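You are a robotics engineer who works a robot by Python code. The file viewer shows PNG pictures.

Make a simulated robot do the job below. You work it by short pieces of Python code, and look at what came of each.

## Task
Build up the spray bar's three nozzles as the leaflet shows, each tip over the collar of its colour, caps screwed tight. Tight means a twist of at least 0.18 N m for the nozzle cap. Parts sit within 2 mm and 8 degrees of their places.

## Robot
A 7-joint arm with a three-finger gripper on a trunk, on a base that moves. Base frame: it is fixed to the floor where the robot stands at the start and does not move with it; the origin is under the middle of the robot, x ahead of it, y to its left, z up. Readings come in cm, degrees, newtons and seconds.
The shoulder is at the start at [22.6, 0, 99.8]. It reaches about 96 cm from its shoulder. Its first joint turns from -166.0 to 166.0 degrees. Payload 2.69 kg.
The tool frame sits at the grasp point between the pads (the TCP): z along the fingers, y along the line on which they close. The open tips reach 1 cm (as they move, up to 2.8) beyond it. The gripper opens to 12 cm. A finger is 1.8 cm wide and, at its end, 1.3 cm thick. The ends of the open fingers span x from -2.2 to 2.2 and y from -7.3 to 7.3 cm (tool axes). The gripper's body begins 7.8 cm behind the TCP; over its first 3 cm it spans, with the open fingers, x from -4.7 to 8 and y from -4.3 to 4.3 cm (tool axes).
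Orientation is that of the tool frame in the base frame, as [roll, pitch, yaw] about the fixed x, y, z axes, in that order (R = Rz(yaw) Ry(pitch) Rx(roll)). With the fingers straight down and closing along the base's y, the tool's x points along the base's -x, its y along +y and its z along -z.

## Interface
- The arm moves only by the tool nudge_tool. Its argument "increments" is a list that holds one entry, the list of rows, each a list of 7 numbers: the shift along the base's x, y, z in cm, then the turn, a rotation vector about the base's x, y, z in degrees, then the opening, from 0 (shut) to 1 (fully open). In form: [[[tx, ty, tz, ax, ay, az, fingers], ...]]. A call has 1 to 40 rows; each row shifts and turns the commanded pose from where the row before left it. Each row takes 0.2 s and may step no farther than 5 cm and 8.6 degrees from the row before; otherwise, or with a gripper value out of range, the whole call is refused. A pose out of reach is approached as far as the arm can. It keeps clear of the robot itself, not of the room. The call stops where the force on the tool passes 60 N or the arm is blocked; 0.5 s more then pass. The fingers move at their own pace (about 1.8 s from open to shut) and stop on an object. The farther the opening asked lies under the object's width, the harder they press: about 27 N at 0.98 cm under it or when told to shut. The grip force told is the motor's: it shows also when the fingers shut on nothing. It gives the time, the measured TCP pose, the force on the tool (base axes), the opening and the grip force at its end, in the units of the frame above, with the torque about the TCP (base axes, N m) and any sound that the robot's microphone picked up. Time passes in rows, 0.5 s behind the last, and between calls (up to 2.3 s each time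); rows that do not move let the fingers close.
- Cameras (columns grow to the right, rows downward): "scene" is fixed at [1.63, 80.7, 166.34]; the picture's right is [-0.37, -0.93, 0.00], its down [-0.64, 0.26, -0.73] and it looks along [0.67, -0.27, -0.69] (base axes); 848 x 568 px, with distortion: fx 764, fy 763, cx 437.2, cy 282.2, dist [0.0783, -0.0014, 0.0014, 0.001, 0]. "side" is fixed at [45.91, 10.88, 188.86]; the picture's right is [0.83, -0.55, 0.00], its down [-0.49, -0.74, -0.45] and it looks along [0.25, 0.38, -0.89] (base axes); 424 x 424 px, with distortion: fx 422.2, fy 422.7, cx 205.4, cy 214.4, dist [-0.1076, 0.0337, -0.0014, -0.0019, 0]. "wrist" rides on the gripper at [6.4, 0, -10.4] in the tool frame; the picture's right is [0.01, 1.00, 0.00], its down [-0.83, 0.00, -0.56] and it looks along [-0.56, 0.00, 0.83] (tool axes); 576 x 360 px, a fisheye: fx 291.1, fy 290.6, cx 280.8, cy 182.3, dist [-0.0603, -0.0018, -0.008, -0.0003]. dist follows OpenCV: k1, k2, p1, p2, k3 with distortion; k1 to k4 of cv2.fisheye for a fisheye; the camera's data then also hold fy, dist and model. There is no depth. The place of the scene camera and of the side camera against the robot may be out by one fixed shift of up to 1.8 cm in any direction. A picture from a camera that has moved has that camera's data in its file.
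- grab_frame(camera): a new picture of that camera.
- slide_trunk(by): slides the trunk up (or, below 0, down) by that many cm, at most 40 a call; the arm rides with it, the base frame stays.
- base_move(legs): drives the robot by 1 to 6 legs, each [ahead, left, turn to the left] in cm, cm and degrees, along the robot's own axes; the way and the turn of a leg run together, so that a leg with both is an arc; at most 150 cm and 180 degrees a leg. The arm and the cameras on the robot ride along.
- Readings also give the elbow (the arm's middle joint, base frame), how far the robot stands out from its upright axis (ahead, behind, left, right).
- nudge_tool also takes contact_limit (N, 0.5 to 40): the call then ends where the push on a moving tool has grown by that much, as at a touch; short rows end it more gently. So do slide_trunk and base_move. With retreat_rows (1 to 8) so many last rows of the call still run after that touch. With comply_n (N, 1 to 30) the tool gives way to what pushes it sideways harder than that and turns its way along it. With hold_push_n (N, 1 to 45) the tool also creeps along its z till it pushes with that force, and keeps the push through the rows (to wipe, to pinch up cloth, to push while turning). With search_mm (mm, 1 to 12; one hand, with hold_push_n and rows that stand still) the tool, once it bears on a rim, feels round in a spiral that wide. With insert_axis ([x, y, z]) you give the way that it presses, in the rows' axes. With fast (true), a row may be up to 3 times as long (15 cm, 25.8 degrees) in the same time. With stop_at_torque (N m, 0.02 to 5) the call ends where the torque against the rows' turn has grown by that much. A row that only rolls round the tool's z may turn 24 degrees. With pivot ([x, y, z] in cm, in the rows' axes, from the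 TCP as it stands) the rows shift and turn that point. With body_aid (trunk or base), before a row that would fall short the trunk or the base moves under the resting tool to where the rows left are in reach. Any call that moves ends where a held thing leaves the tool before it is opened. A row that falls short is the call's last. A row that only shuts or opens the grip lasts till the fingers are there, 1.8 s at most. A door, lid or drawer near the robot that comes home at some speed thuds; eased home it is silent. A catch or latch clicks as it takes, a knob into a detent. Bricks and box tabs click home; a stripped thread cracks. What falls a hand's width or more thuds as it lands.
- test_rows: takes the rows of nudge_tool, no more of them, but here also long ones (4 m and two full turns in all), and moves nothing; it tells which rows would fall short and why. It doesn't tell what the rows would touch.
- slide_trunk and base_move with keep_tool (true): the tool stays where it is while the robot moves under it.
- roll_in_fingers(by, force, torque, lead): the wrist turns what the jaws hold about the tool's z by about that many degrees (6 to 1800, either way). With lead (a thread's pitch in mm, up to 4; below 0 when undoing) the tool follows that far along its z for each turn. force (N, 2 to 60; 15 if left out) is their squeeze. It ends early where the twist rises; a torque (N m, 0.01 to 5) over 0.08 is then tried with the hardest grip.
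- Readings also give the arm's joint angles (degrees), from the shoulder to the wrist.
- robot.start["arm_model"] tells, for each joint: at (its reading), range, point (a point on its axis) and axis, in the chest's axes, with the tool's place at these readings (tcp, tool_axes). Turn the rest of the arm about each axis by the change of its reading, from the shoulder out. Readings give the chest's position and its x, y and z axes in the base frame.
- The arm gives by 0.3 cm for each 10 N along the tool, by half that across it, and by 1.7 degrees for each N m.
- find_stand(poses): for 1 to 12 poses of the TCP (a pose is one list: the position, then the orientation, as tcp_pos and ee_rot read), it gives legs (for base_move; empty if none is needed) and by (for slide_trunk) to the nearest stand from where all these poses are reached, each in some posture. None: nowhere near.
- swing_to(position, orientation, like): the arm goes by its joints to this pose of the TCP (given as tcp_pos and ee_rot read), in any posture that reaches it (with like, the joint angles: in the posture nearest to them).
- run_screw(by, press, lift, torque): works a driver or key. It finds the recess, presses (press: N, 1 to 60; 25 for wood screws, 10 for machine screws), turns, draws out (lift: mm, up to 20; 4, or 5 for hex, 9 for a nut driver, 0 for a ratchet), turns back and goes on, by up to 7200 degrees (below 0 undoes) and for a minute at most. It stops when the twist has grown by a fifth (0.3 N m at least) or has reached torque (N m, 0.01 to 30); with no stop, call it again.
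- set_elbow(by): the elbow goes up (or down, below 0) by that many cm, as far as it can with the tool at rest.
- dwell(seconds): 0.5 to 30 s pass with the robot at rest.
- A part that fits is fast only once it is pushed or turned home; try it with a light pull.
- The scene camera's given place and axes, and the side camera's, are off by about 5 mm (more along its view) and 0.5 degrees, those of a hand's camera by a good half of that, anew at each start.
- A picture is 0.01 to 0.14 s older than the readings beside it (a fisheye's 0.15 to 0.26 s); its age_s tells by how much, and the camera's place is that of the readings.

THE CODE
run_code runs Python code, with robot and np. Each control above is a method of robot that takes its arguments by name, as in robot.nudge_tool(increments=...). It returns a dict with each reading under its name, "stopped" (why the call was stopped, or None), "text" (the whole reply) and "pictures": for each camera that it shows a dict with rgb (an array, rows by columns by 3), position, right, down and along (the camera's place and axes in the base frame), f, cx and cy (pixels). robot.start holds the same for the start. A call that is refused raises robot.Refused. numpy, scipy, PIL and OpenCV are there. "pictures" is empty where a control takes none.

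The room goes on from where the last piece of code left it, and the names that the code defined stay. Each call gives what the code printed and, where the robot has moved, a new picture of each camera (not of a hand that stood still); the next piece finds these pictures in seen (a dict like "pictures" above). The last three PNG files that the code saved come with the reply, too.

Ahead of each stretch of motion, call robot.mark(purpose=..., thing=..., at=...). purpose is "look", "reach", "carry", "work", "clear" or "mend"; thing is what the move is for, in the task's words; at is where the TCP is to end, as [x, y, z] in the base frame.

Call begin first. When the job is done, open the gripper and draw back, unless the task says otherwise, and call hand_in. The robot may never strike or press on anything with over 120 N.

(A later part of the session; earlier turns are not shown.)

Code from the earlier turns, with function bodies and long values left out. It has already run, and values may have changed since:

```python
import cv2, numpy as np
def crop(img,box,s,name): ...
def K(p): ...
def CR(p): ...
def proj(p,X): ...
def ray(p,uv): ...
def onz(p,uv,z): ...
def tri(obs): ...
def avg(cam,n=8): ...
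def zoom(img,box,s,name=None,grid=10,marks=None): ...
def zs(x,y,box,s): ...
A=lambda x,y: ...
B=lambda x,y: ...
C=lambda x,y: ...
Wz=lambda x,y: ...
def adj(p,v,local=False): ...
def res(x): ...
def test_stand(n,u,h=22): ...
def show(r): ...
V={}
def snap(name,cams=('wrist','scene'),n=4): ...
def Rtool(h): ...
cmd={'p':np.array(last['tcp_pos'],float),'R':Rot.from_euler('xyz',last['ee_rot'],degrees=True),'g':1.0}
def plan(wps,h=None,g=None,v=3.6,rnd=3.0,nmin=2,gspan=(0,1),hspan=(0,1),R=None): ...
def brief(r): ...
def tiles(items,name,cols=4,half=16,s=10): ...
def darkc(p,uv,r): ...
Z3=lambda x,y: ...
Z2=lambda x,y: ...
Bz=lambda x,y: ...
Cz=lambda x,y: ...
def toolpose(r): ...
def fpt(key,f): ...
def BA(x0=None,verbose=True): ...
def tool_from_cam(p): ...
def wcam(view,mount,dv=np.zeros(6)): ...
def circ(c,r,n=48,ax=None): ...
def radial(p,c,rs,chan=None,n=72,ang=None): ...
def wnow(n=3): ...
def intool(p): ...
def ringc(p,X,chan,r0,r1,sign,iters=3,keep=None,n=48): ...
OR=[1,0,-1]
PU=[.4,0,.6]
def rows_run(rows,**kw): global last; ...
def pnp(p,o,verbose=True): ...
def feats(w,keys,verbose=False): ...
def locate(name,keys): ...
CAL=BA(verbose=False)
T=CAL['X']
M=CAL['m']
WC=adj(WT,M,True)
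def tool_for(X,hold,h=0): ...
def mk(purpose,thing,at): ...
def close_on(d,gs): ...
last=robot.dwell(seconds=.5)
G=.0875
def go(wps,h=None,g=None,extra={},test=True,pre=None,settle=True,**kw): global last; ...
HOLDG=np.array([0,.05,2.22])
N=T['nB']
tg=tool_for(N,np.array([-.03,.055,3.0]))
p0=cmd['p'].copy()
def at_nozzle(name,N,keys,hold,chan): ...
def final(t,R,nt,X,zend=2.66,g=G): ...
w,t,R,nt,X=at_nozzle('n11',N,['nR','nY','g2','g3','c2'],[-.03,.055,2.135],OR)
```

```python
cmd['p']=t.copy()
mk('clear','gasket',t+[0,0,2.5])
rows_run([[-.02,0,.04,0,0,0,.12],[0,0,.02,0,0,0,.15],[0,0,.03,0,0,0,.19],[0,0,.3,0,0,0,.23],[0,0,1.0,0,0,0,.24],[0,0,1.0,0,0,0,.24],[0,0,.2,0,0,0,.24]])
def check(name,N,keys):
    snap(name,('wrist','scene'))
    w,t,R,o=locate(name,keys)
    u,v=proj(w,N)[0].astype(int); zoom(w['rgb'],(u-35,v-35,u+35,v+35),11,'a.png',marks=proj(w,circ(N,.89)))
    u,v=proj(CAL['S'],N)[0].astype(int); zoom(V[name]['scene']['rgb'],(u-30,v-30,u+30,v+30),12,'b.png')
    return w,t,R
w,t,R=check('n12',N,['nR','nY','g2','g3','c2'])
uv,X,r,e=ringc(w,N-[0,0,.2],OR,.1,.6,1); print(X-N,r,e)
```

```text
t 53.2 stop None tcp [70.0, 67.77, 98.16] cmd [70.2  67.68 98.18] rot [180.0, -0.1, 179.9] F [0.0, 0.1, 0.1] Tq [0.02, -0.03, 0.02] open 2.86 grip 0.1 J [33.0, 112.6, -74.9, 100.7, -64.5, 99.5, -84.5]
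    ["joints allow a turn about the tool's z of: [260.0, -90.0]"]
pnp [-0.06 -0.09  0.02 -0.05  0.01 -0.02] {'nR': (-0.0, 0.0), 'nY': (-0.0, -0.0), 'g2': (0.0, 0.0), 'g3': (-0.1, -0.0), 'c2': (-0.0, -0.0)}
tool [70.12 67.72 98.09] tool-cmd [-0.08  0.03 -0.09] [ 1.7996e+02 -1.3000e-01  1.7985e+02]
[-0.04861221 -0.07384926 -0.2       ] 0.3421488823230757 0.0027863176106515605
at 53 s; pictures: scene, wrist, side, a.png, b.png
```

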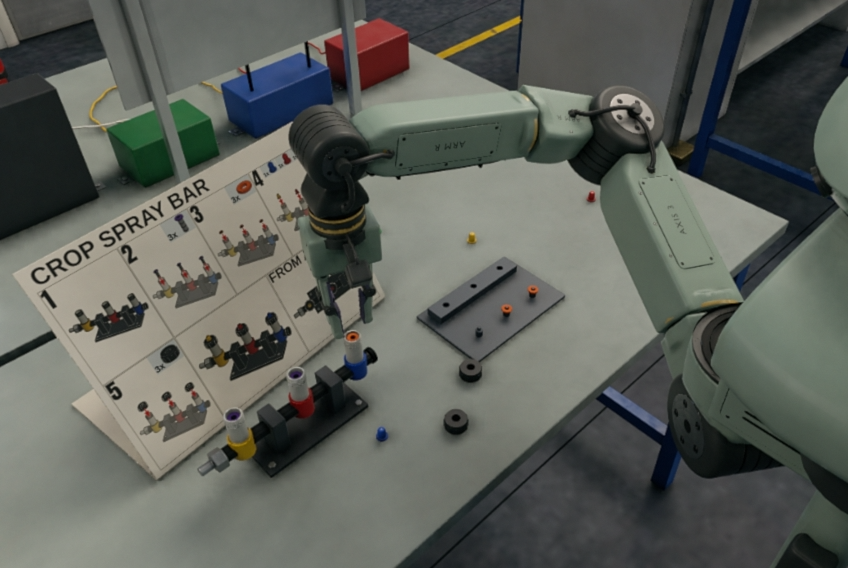

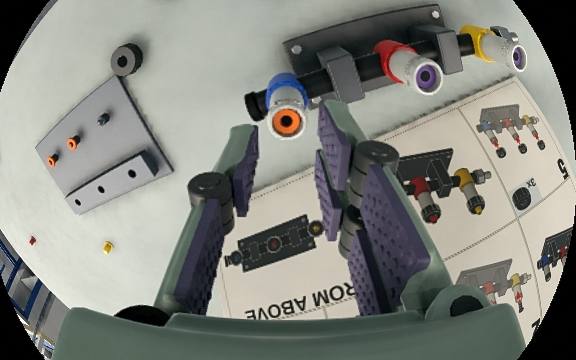

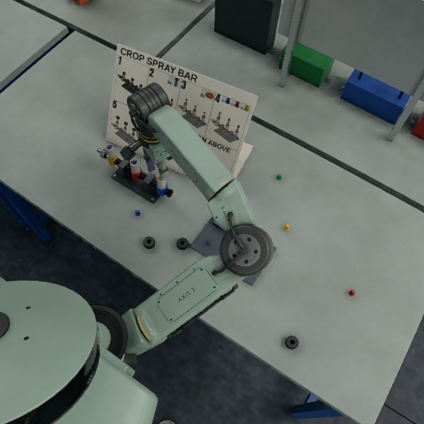

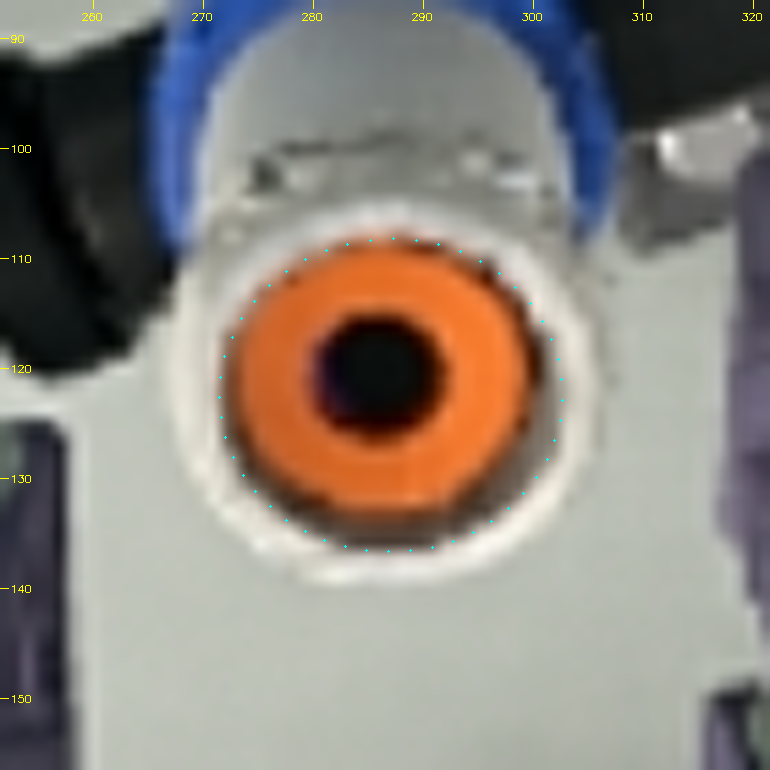

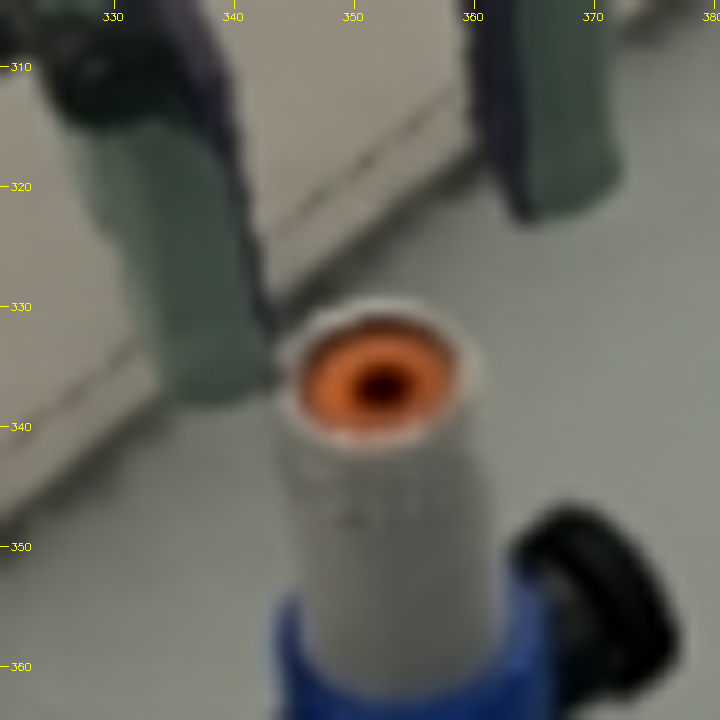

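```python
cmd['p']=t.copy()
def fetch_gasket(k,keys,via):
    global w,t,R
    tgt=tool_for(T[k],HOLDG); mk('reach','gasket',tgt)
    go(via+[tgt+[0,0,5.5],tgt],h=0,g=.24,v=3.5)
    snap('g'+k,('wrist',))
    w,t,R,o=locate('g'+k,keys)
    pt=R.T@(T[k]-t); print(k,'in tool',pt.round(3))
    assert k in o and np.abs(pt-HOLDG).max()<.3
    d=R@(pt-HOLDG); cmd['p']=t.copy()
    close_on(d,[.19,.145,.11,.0875])
    assert 1.35<last['opening']<1.6
    snap('h'+k,('wrist',))
    w,t,R,o=locate('h'+k,keys)
    pt=R.T@(T[k]-t); print(k,'held in tool',pt.round(3)); cmd['p']=t.copy()
    zoom(w['rgb'],(250,100,330,180),8,'c.png')
    return pt
held=fetch_gasket('g2',['g2','g3','c2'],[[72.2,57,97.5]])
assert 2.0<held[2]<2.36
N=T['nR']; tg=tool_for(N,np.array([-.02,.055,3.0])); mk('carry','gasket into the red nozzle',tg-[0,0,.35])
p0=cmd['p'].copy()
go([p0+[0,0,6],[70.5,61,98.3],tg+[0,0,2.2],tg],v=3.3,pre=[[0,0,.3,0,0,0,G]])
w,t,R,nt,X=at_nozzle('n13',N,['nB','nY','g3','c2','c1'],held,OR)
```

```text
t 55.9 stop None tcp [74.85, 42.73, 86.6] cmd [74.97 42.69 86.43] rot [180.0, -0.1, 179.9] F [0.1, 0.5, -0.1] Tq [-0.02, 0.03, 0.01] open 2.86 grip 0.1 J [74.3, 99.3, -77.5, 124.2, -75.1, 94.9, -105.8]
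    ["joints allow a turn about the tool's z of: [130.0, -70.0]"]
pnp [-0.02 -0.02  0.06  0.02  0.01  0.01] {'g2': (0.0, 0.2), 'g3': (-0.0, -0.1), 'c2': (0.0, -0.1)}
tool [74.96 42.73 86.71] tool-cmd [-0.01  0.05  0.29] [ 1.7997e+02 -1.3000e-01  1.7992e+02]
g2 in tool [-0.017  0.004  2.506]
t 57.0 stop None tcp [74.97, 42.75, 86.35] cmd [74.98 42.69 86.43] rot [180.0, -0.1, 179.9] F [-1.2, -1.0, 0.1] Tq [-0.04, 0.03, -0.03] open 1.43 grip 8.7 J [74.3, 99.2, -77.9, 124.3, -75.5, 94.7, -105.8]
    ['mean force: [-0.34, -0.82, -0.03]', "joints allow a turn about the tool's z of: [140.0, -70.0]"]
pnp [ 0.05  0.03 -0.    0.03  0.03 -0.01] {'g2': (-0.4, -0.7), 'g3': (0.2, 0.3), 'c2': (0.1, 0.1)}
tool [75.02 42.72 86.24] tool-cmd [ 0.04  0.03 -0.18] [-1.7996e+02 -1.6000e-01  1.7984e+02]
g2 held in tool [0.04  0.025 2.037]
t 60.8 stop None tcp [66.62, 75.92, 96.14] cmd [66.79 76.04 96.  ] rot [180.0, -0.1, 179.9] F [-0.4, 0.4, -0.4] Tq [0.0, 0.01, 0.03] open 1.43 grip 8.5 J [19.3, 112.8, -81.2, 94.1, -66.3, 96.4, -79.4]
    ["joints allow a turn about the tool's z of: [250.0, -90.0]"]
g3 [ 22.92 190.42] [-0.14  0.11  0.  ] 0.209 0.018 False
pnp [ 0.06  0.03  0.12  0.05 -0.02  0.03] {'nB': (-0.0, 0.1), 'nY': (0.0, -0.0), 'c2': (0.0, -0.1), 'c1': (0.0, 0.1)}
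tool [66.74 75.86 96.13] tool-cmd [-0.06 -0.18  0.12] [ 1.7996e+02 -1.6000e-01  1.7986e+02]
nozzle in tool [-0.084  0.235  3.125]
held [288.76 145.26] [0.012 0.062 2.037] 0.345 0.015
at 61 s; pictures: scene, wrist, side, c.png, a.png, b.png
```

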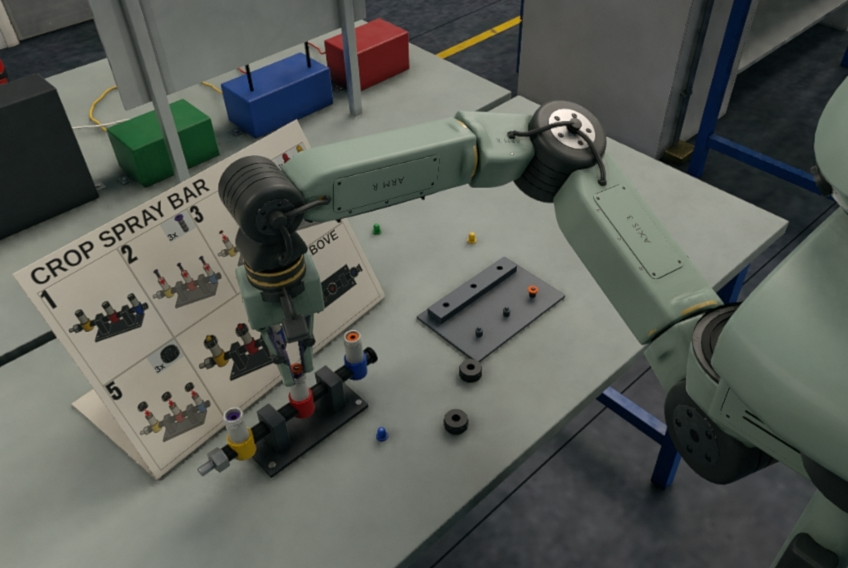

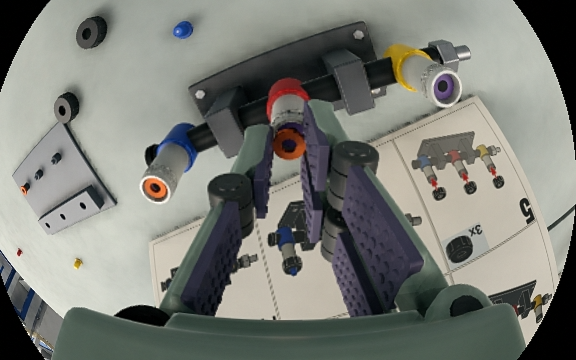

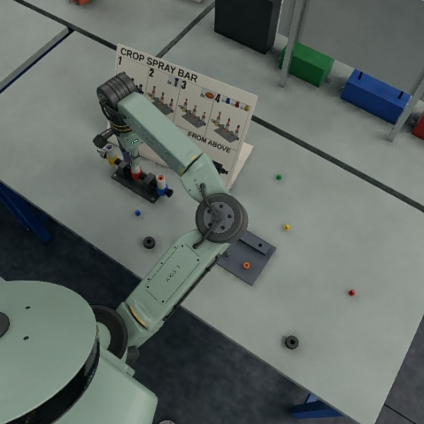

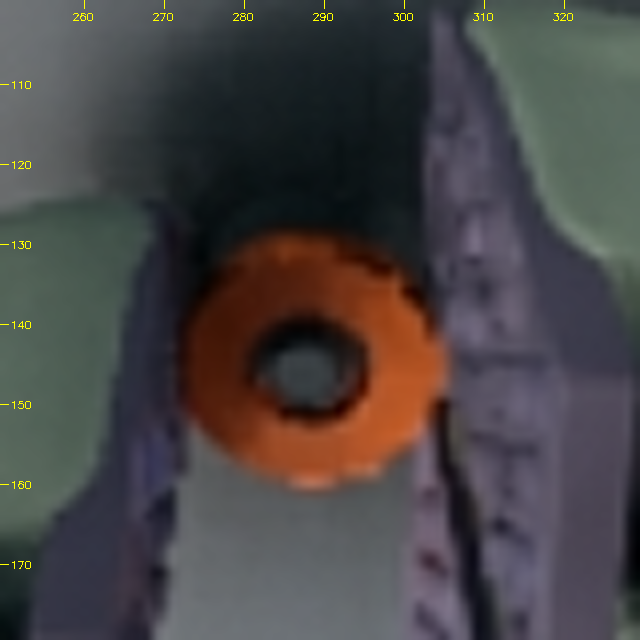

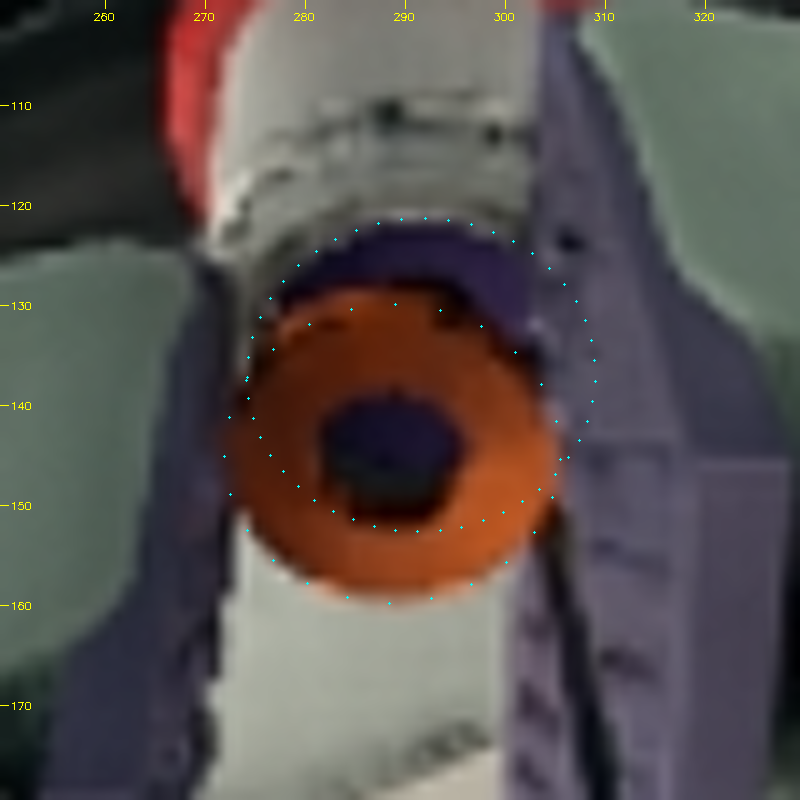

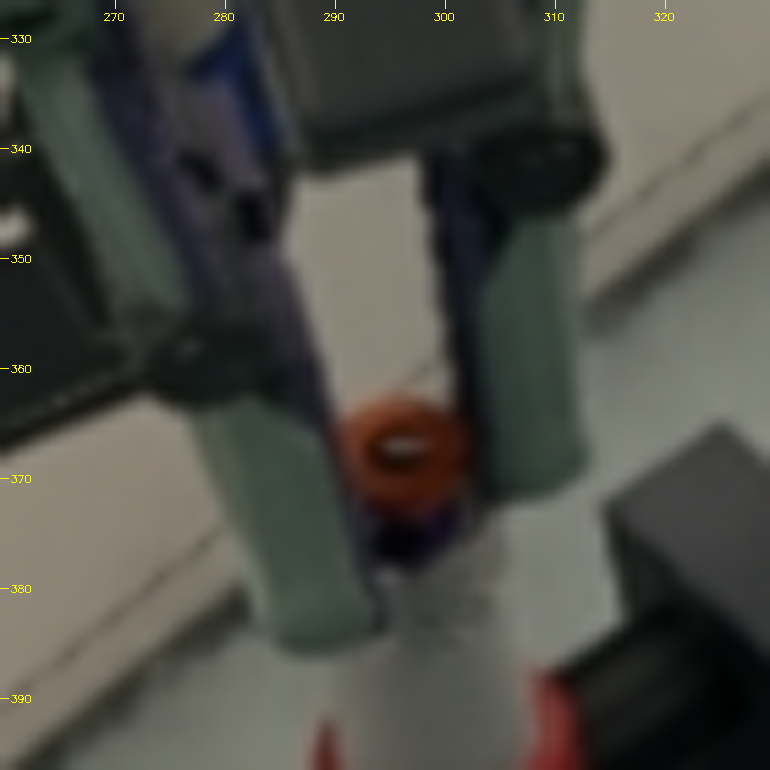

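```python
def still(s=.5):
    global last
    last=robot.dwell(seconds=s); brief(last)
still()
w,t,R,nt,X=at_nozzle('n14',N,['nB','nY','c2','c1'],held,OR)
final(t,R,nt,X,zend=2.68)
w,t,R,nt,X=at_nozzle('n15',N,['nB','nY','c2','c1'],held,OR)
```

```text
t 61.3 stop None tcp [66.61, 75.91, 96.15] cmd [66.79 76.04 96.  ] rot [180.0, -0.1, 179.9] F [0.3, -0.7, -0.2] Tq [0.04, 0.04, 0.0] open 1.43 grip 7.8 J [19.3, 112.9, -81.2, 94.1, -66.3, 96.4, -79.4]
    ['mean force: [-0.4, -0.15, 0.14]']
pnp [ 0.08  0.02  0.06  0.06 -0.02  0.02] {'nB': (-0.0, 0.1), 'nY': (0.0, -0.0), 'c2': (0.1, -0.1), 'c1': (0.0, 0.0)}
tool [66.75 75.83 96.08] tool-cmd [-0.04 -0.21  0.08] [ 1.7996e+02 -1.7000e-01  1.7986e+02]
nozzle in tool [-0.072  0.264  3.079]
held [288.8  145.09] [0.021 0.064 2.037] 0.342 0.012
t 62.2 stop None tcp [66.68, 76.08, 95.68] cmd [66.84 76.03 95.68] rot [180.0, -0.1, 179.9] F [-0.1, 0.6, 0.2] Tq [0.0, 0.0, -0.06] open 1.43 grip 8.5 J [19.0, 112.6, -81.6, 93.9, -66.7, 96.2, -79.5]
    ["joints allow a turn about the tool's z of: [250.0, -90.0]"]
pnp [-0.07 -0.04  0.03  0.    0.03 -0.03] {'nB': (-0.0, 0.1), 'nY': (-0.0, -0.0), 'c2': (0.0, -0.1), 'c1': (-0.0, 0.0)}
tool [66.84 76.05 95.75] tool-cmd [0.   0.02 0.07] [ 1.7996e+02 -1.5000e-01  1.7988e+02]
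nozzle in tool [0.025 0.039 2.748]
held [288.96 144.84] [0.034 0.071 2.037] 0.328 0.016
at 62 s; pictures: scene, wrist, side, a.png, b.png
```

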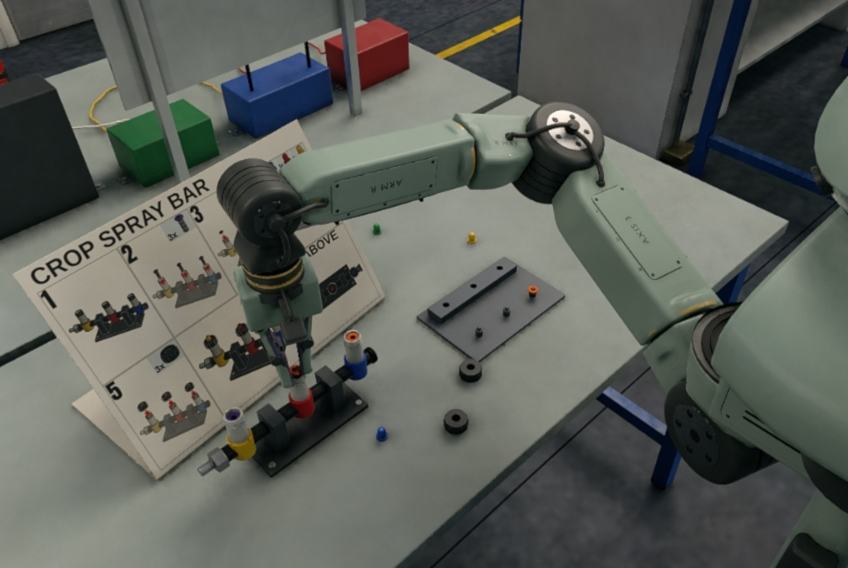

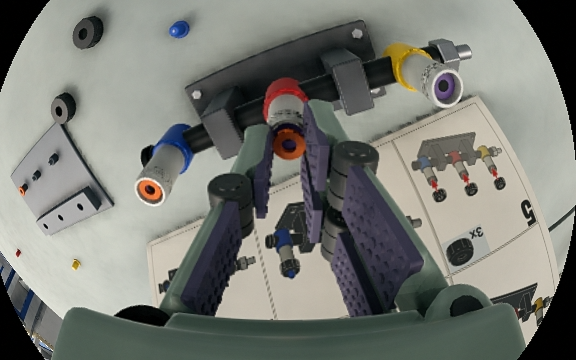

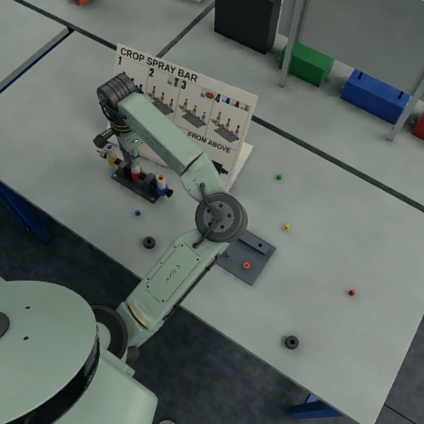

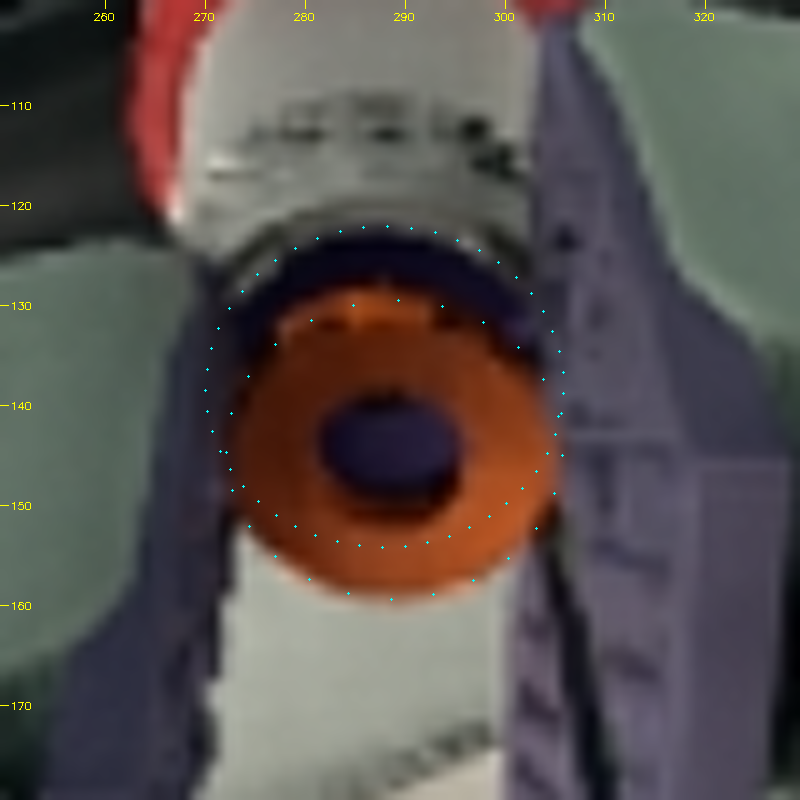

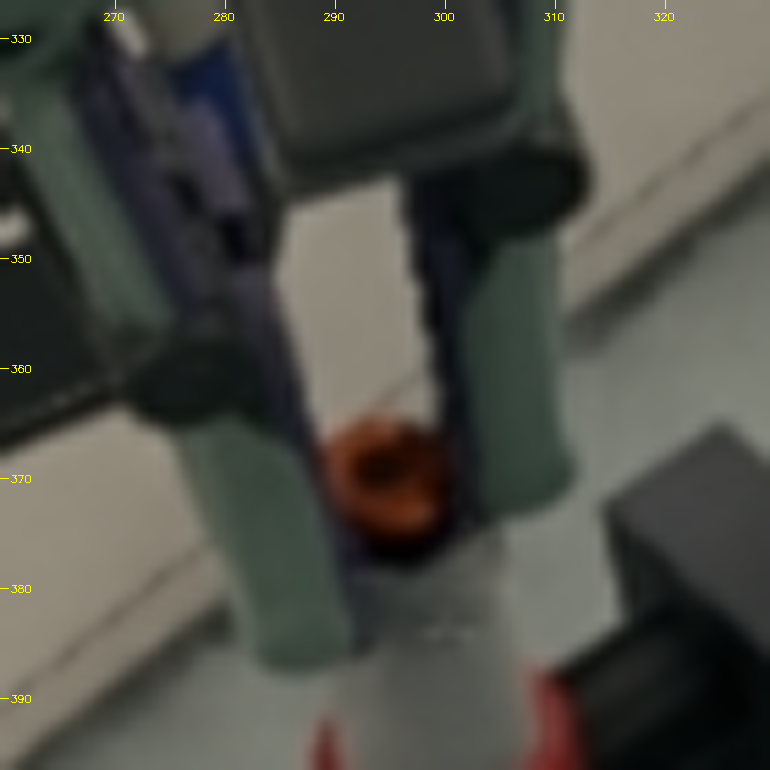

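```python
def release(thing,d0=(0,0,0)):
    mk('clear',thing,cmd['p']+[0,0,2.5])
    rows_run([list(d0)+[0,0,0,.11],[0,0,0,0,0,0,.135],[0,0,.02,0,0,0,.17],[0,0,.05,0,0,0,.21],[0,0,.5,0,0,0,.24],[0,0,1.0,0,0,0,.24],[0,0,.8,0,0,0,.24],[0,0,.2,0,0,0,.24]])
cmd['p']=t.copy()
release('gasket',(0,0,-.08))
w,t,R=check('n16',N,['nB','nY','c2','c1'])
uv,X,r,e=ringc(w,N-[0,0,.2],OR,.1,.6,1); print(X-N,r,e)
```

```text
t 64.5 stop None tcp [66.7, 76.27, 97.91] cmd [66.84 76.05 98.24] rot [179.9, -0.1, 179.9] F [0.8, 0.3, 0.2] Tq [0.04, 0.0, 0.0] open 2.88 grip 0.1 J [18.5, 114.1, -80.1, 91.7, -65.2, 98.2, -80.2]
    ["joints allow a turn about the tool's z of: [250.0, -90.0]"]
pnp [-0.02 -0.14  0.01 -0.03  0.03 -0.04] {'nB': (0.0, 0.1), 'nY': (-0.0, -0.0), 'c2': (-0.0, -0.1), 'c1': (-0.0, -0.0)}
tool [66.85 76.1  97.96] tool-cmd [ 0.01  0.05 -0.28] [179.86  -0.22 179.84]
[ 0.0122008  -0.03337626 -0.2       ] 0.3403607493209442 0.003738965893513377
at 65 s; pictures: scene, wrist, side, a.png, b.png
```

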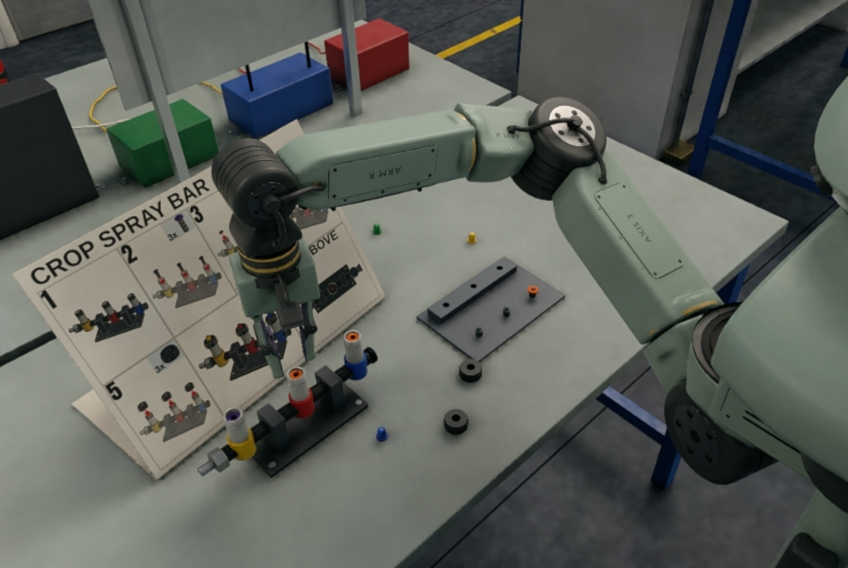

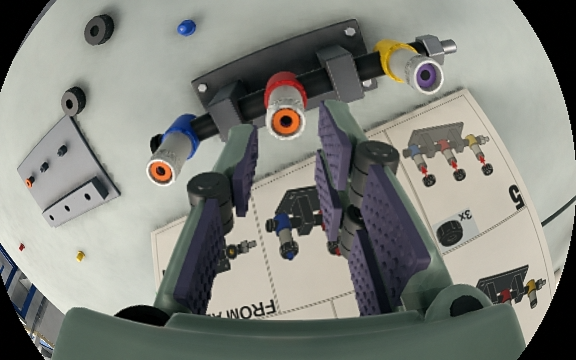

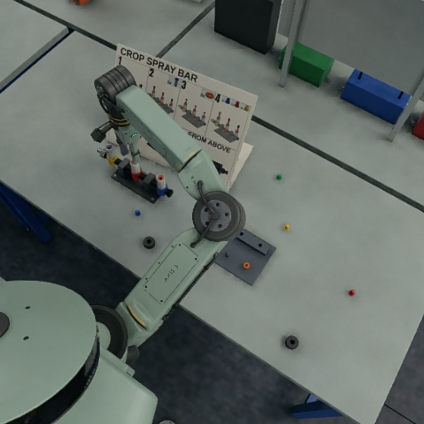

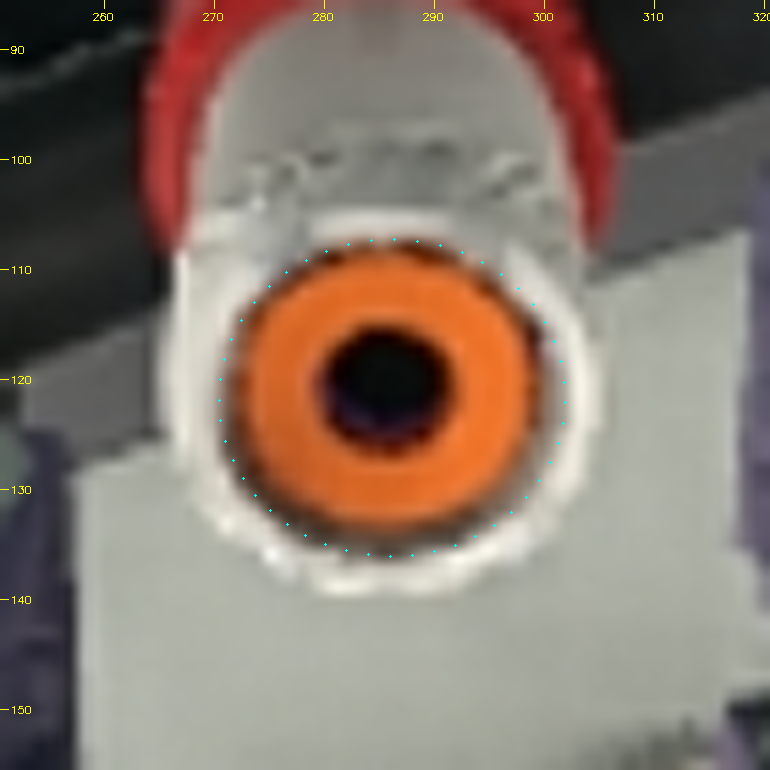

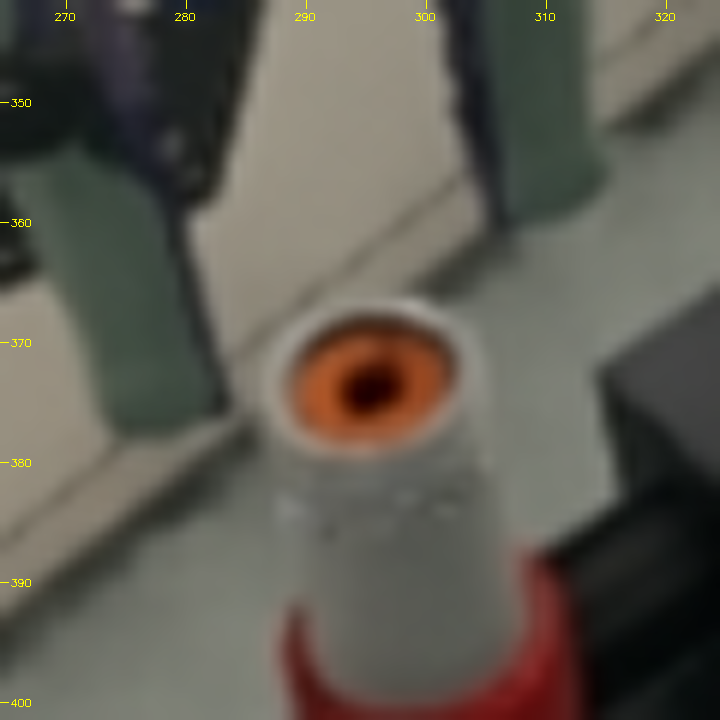

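```python
cmd['p']=t.copy()
def viewcam(name,keys):
    p=V[name]['wrist']; w,t,R=wcam(p,M); o=feats(w,keys); w,t,R=pnp(p,o,False); o=feats(w,list(o)); return pnp(p,o,False)
cams={'g2':viewcam('g2',['s2','s3','g2','g3'])[0],'g3':viewcam('g3',['s3','g3'])[0],'g4':viewcam('g4',['g1','g2','g3','c2'])[0],'hg2':viewcam('hg2',['g2','g3','c2'])[0],'n12':viewcam('n12',['nR','nY','g2','g3','c2'])[0],'n4':viewcam('n4',['nB','nR','nY','g1','g2','g3','s2','s3','c2'])[0]}
use={'s1':['g2','g3','n12','n4'],'s2':['g3','g4','n12'],'s3':['n12','hg2','g4']}
items=[]
for k,vs in use.items():
    ob=[]
    for v in vs:
        uv,X,r,e=ringc(cams[v],np.r_[T[k][:2],84.2],None,.3,.85,1,iters=5); print(k,v,X.round(2),round(r,2),round(e,3)); items.append((k+v,cams[v],uv))
        if e<.03: ob.append((cams[v],uv))
    if len(ob)>1: X,e=tri(ob); print(k,X.round(2),T[k].round(2),e); T['h'+k[1]]=X
tiles(items,'a.png',cols=5,half=15,s=8)
```

```text
s1 g2 [79.18 50.9  84.2 ] 0.54 0.004
s1 g3 [79.18 50.87 84.2 ] 0.53 0.004
s1 n12 [79.15 50.95 84.2 ] 0.51 0.011
s1 n4 [79.17 50.95 84.2 ] 0.52 0.008
s1 [79.19 50.92 84.15] [79.21 50.91 85.76] [array([-0. , -0.1]), array([0. , 0.1]), array([0. , 0.1]), array([-0. , -0.1])]
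s2 g3 [81.42 45.33 84.2 ] 0.53 0.005
s2 g4 [81.36 45.37 84.2 ] 0.52 0.009
s2 n12 [81.4 45.4 84.2] 0.51 0.014
s2 [81.44 45.35 84.14] [81.47 45.34 85.76] [array([ 0., -0.]), array([-0.1,  0. ]), array([ 0., -0.])]
s3 n12 [83.64 39.89 84.2 ] 0.53 0.023
s3 hg2 [83.58 39.81 84.2 ] 0.51 0.012
s3 g4 [83.5  39.79 84.2 ] 0.65 0.085
s3 [83.71 39.78 84.1 ] [83.7  39.79 85.77] [array([ 0. , -0.1]), array([-0. ,  0.1])]
at 65 s; pictures: a.png
```

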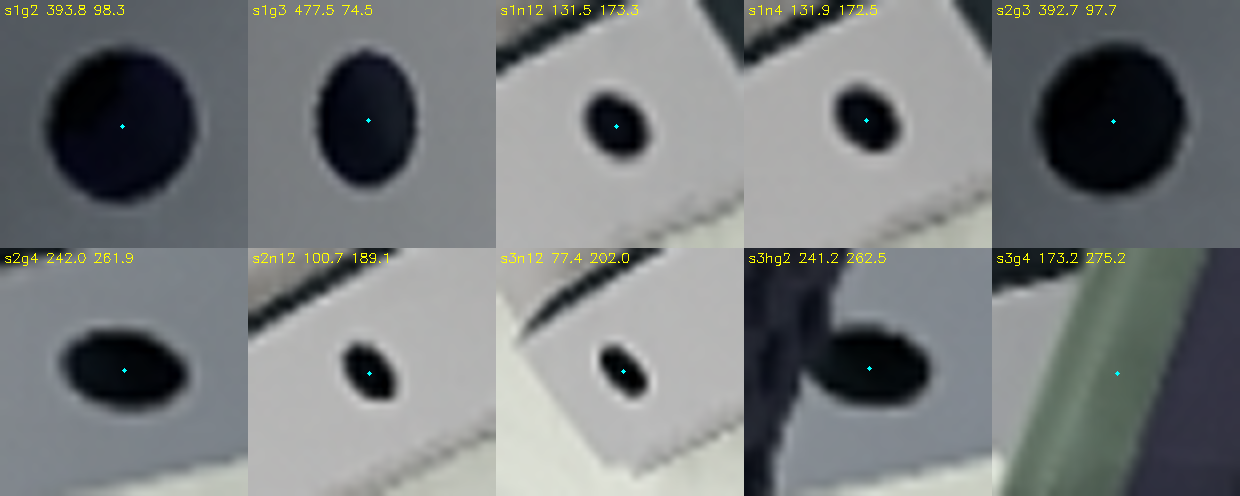

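```python
T['h3']=2*T['h2']-T['h1']; T['h3'][2]=84.14
def feats(w,keys,verbose=False):
    o={}
    for k in keys:
        u=proj(w,T[k])[0]
        if not(8<u[0]<568 and 6<u[1]<310): continue
        try:
            if k[0]=='g': uv,X,r,e=ringc(w,T[k],OR,.05,.6,1,iters=5)
            elif k[0]=='s': uv,X,r,e=ringc(w,T[k],PU,.05,.6,1,iters=5)
            elif k[0]=='c': uv,X,r,e=ringc(w,T[k],None,.3,.95,1,iters=5)
            elif k[0]=='h': uv,X,r,e=ringc(w,T[k],None,.25,.85,1,iters=5)
            elif k[0]=='n': uv,X,r,e=ringc(w,T[k],None,.62,1.08,1,iters=5)
        except Exception as ex: continue
        r0={'g':.32,'s':.34,'c':.6,'n':.89,'h':.525}[k[0]]
        good=e<.025 and abs(r-r0)<.06 and np.linalg.norm(X-T[k])<.6
        if verbose or not good: print(k,uv.round(2),(X-T[k]).round(2),round(r,3),round(e,3),good)
        if good: o[k]=uv
    return o
k='g3'; keys=['g3','h1','h2','h3','c2','c3']
tgt=tool_for(T[k],HOLDG); mk('reach','gasket',tgt)
go([[71.5,59,97.8],tgt+[0,0,5.5],tgt],h=0,g=.24,v=3.5); still()
snap('gg3',('wrist',))
w,t,R,o=locate('gg3',keys)
pt=R.T@(T[k]-t); print(k,'in tool',pt.round(3))
zoom(w['rgb'],(230,90,350,210),6,'a.png',marks=np.r_[proj(w,circ(T[k],.8)),proj(WC,[HOLDG])])
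```

```text
t 68.1 stop None tcp [76.86, 37.22, 86.34] cmd [77.22 37.14 86.43] rot [180.0, -0.1, 179.9] F [0.0, -0.2, 0.0] Tq [0.01, -0.02, -0.03] open 2.88 grip 0.0 J [81.7, 100.2, -79.0, 121.9, -75.4, 93.8, -115.7]
    ["joints allow a turn about the tool's z of: [110.0, -60.0]"]
t 68.6 stop None tcp [76.86, 37.22, 86.35] cmd [77.22 37.14 86.43] rot [180.0, -0.1, 179.9] F [0.8, -0.2, -0.8] Tq [-0.01, 0.04, 0.0] open 2.88 grip 0.1 J [81.7, 100.2, -78.9, 122.0, -75.3, 93.8, -115.7]
    ['mean force: [-0.02, -0.4, 0.07]']
h2 [417.77 212.  ] [-0.07  0.08  0.  ] 0.504 0.027 False
c2 [528.42  15.3 ] [-0.08  0.18  0.  ] 0.634 0.143 False
pnp [ 0.13  0.01 -0.09 -0.01  0.04  0.01] {'g3': (0.0, 0.1), 'h1': (0.0, -0.0), 'h3': (-0.1, -0.1)}
tool [77.04 37.19 86.33] tool-cmd [-0.18  0.05 -0.1 ] [179.94  -0.2  179.86]
g3 in tool [-0.188 -0.006  2.117]
at 69 s; pictures: scene, wrist, side, a.png
```

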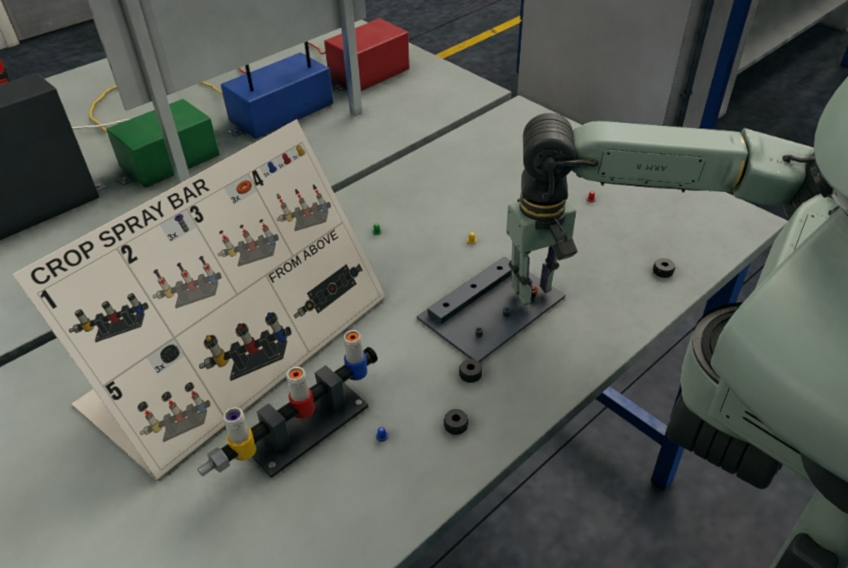

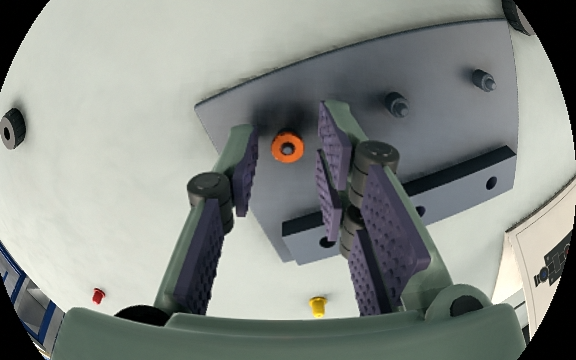

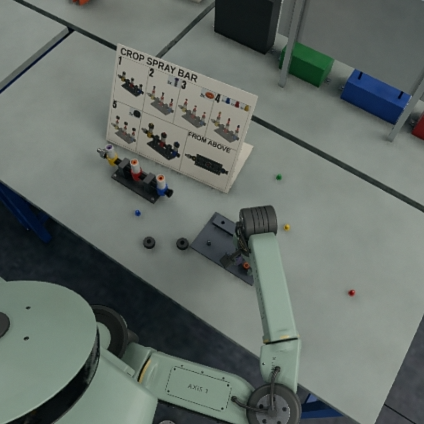

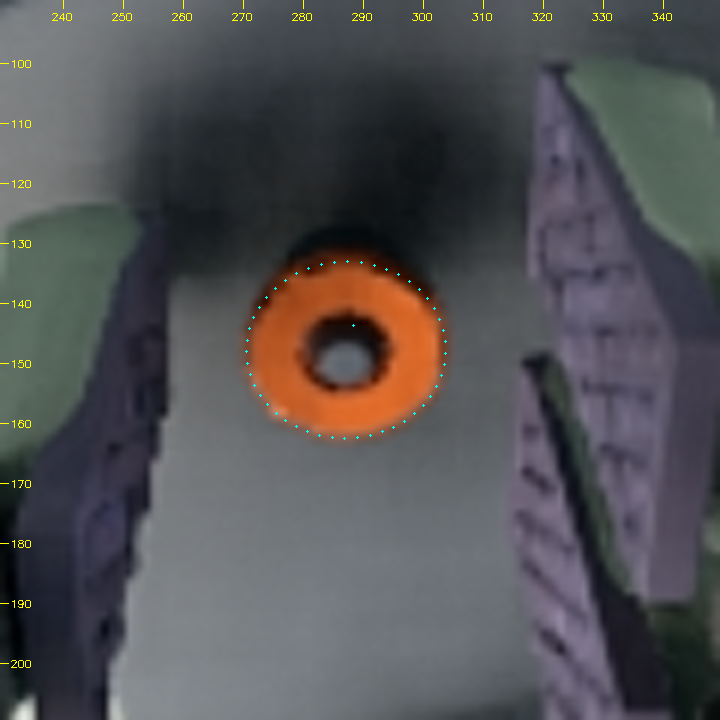

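```python
d=R@(pt-HOLDG); d[2]=.05; cmd['p']=t.copy()
close_on(d,[.2,.15,.11,.0875])
assert 1.35<last['opening']<1.6
snap('hg3',('wrist',))
w,t,R,o=locate('hg3',keys)
held=R.T@(T[k]-t); print(k,'held in tool',held.round(3)); cmd['p']=t.copy()
zoom(w['rgb'],(250,100,330,180),8,'c.png')
assert 1.95<held[2]<2.36
N=T['nY']; tg=tool_for(N,np.array([-.0,.055,3.05])); mk('carry','gasket into the yellow nozzle',tg-[0,0,.35])
p0=cmd['p'].copy()
go([p0+[0,0,6],[70.5,60,98.5],tg+[0,0,2.2],tg],v=3.5,pre=[[0,0,.3,0,0,0,G]]); still()
w,t,R,nt,X=at_nozzle('n17',N,['nB','nR','c2','c1'],held,OR)
```

```text
t 69.7 stop None tcp [77.12, 37.15, 86.59] cmd [77.23 37.14 86.38] rot [180.0, -0.1, 179.9] F [0.1, 0.0, 0.0] Tq [0.04, -0.01, 0.01] open 1.48 grip 9.0 J [81.7, 100.3, -78.8, 121.6, -75.2, 94.0, -115.9]
    ['mean force: [0.07, 0.08, -0.16]', "joints allow a turn about the tool's z of: [110.0, -60.0]"]
h3 [326.48 237.94] [-0.    0.05  0.  ] 0.471 0.077 False
c2 [525.52  11.46] [-0.08  0.08  0.  ] 0.574 0.128 False
pnp [ 0.05 -0.15 -0.08 -0.02 -0.   -0.06] {'g3': (0.0, -0.0), 'h1': (-0.1, 0.0), 'h2': (-0.0, 0.0)}
tool [77.18 37.11 86.47] tool-cmd [-0.05 -0.03  0.09] [179.85  -0.19 179.9 ]
g3 held in tool [-0.048  0.072  2.259]
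t 74.0 stop None tcp [63.59, 84.38, 96.25] cmd [63.44 84.38 96.05] rot [179.9, -0.1, 179.9] F [-0.4, -0.9, -0.7] Tq [0.02, -0.01, 0.0] open 1.48 grip 9.2 J [3.9, 113.2, -86.4, 80.5, -67.5, 96.9, -78.6]
    ["joints allow a turn about the tool's z of: [250.0, -90.0]"]
t 74.5 stop None tcp [63.61, 84.37, 96.27] cmd [63.44 84.38 96.05] rot [180.0, -0.1, 179.9] F [-0.4, 0.0, -0.4] Tq [0.04, 0.01, 0.0] open 1.48 grip 9.3 J [3.9, 113.2, -86.4, 80.5, -67.5, 96.9, -78.7]
    ['mean force: [0.11, -0.45, -0.09]']
nB [ 78.01 217.61] [-0.07  0.21  0.  ] 0.857 0.045 False
pnp [ 0.05 -0.14  0.06  0.   -0.   -0.02] {'nR': (-0.0, 0.0), 'c2': (-0.0, -0.1), 'c1': (0.0, 0.1)}
tool [63.69 84.35 96.32] tool-cmd [ 0.26 -0.03  0.27] [ 1.7986e+02 -8.0000e-02  1.7993e+02]
nozzle in tool [0.255 0.079 3.318]
held [288.72 144.39] [-0.053  0.066  2.259] 0.35 0.01
at 75 s; pictures: scene, wrist, side, c.png, a.png, b.png
```

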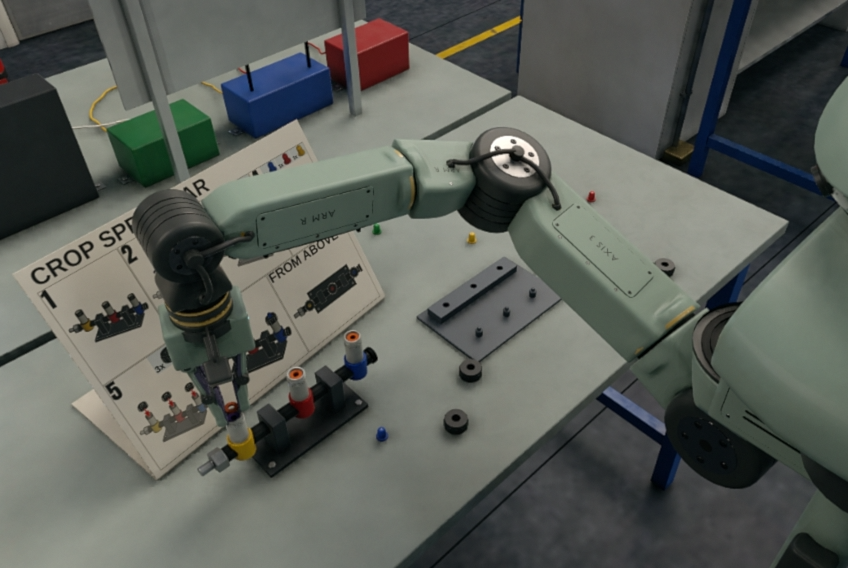

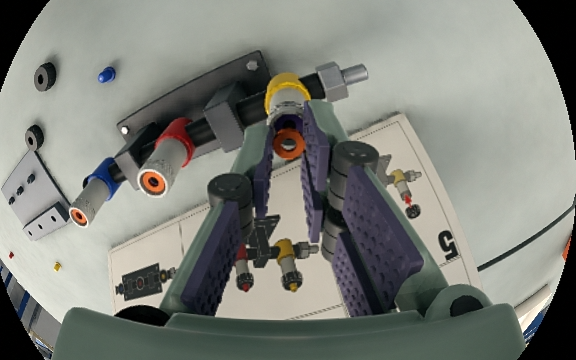

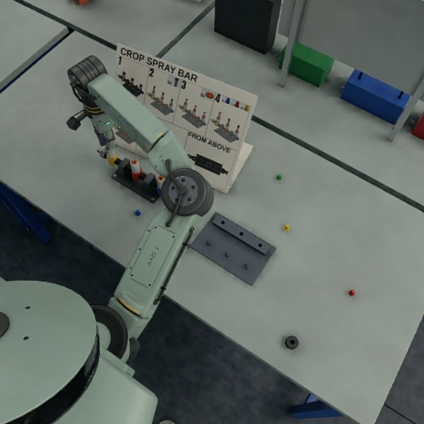

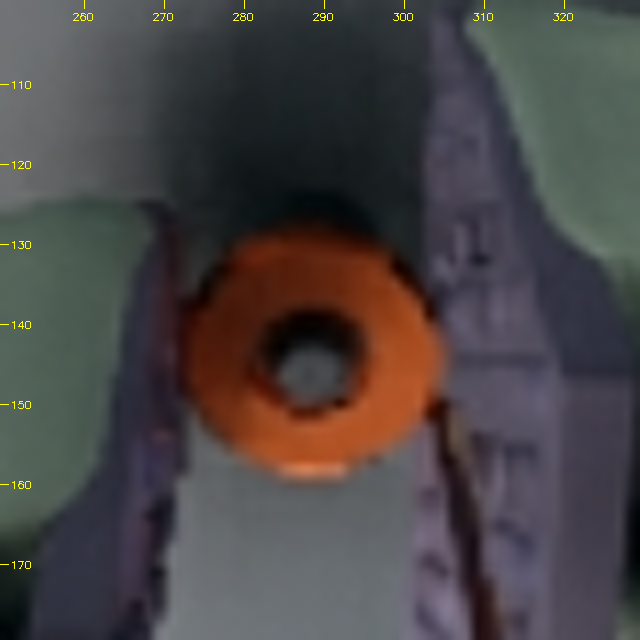

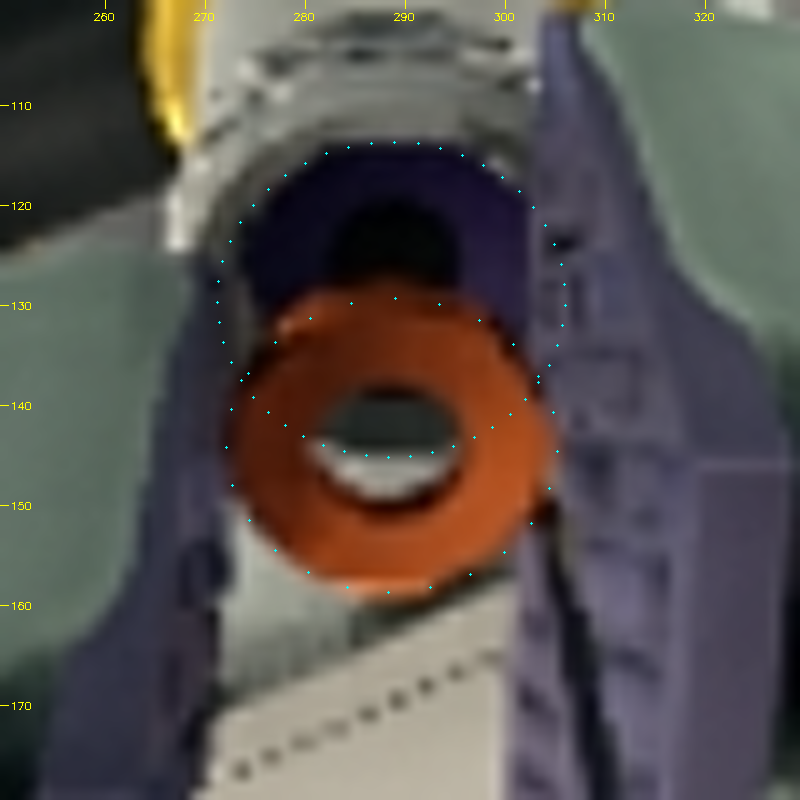

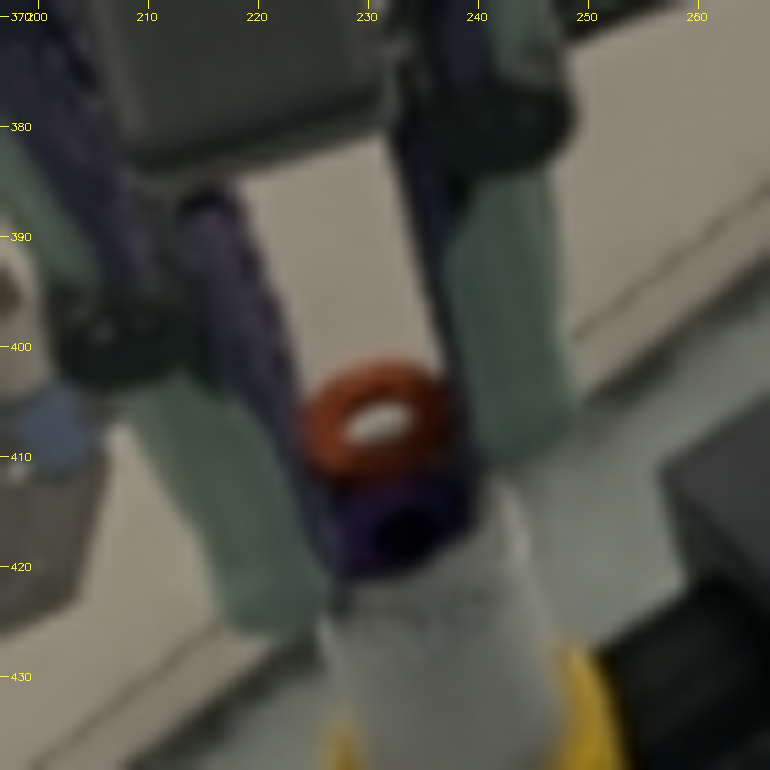

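```python
X[0]=-.035
final(t,R,nt,X,zend=2.72)
w,t,R,nt,X=at_nozzle('n18',N,['nB','nR','c2','c1'],held,OR)
```

```text
t 75.6 stop None tcp [63.22, 84.4, 95.57] cmd [63.4  84.36 95.72] rot [180.0, -0.1, 179.9] F [0.2, -0.2, -0.7] Tq [-0.02, -0.03, 0.03] open 1.48 grip 9.4 J [3.9, 112.8, -86.7, 81.4, -67.7, 96.3, -77.9]
    ["joints allow a turn about the tool's z of: [250.0, -90.0]"]
nB [ 76.83 224.64] [-0.12  0.25  0.  ] 0.864 0.038 False
c2 [ 28.81 144.73] [-0.04  0.27  0.  ] 0.582 0.025 False
pnp [-0.   -0.05  0.12 -0.02  0.01 -0.04] {'nR': (-0.0, 0.0), 'c1': (-0.0, -0.1)}
tool [63.43 84.33 95.75] tool-cmd [ 0.02 -0.04  0.03] [179.92  -0.2  179.83]
nozzle in tool [-0.018  0.108  2.751]
held [288.83 144.11] [-0.038  0.071  2.259] 0.33 0.013
at 76 s; pictures: scene, wrist, side, a.png, b.png
```

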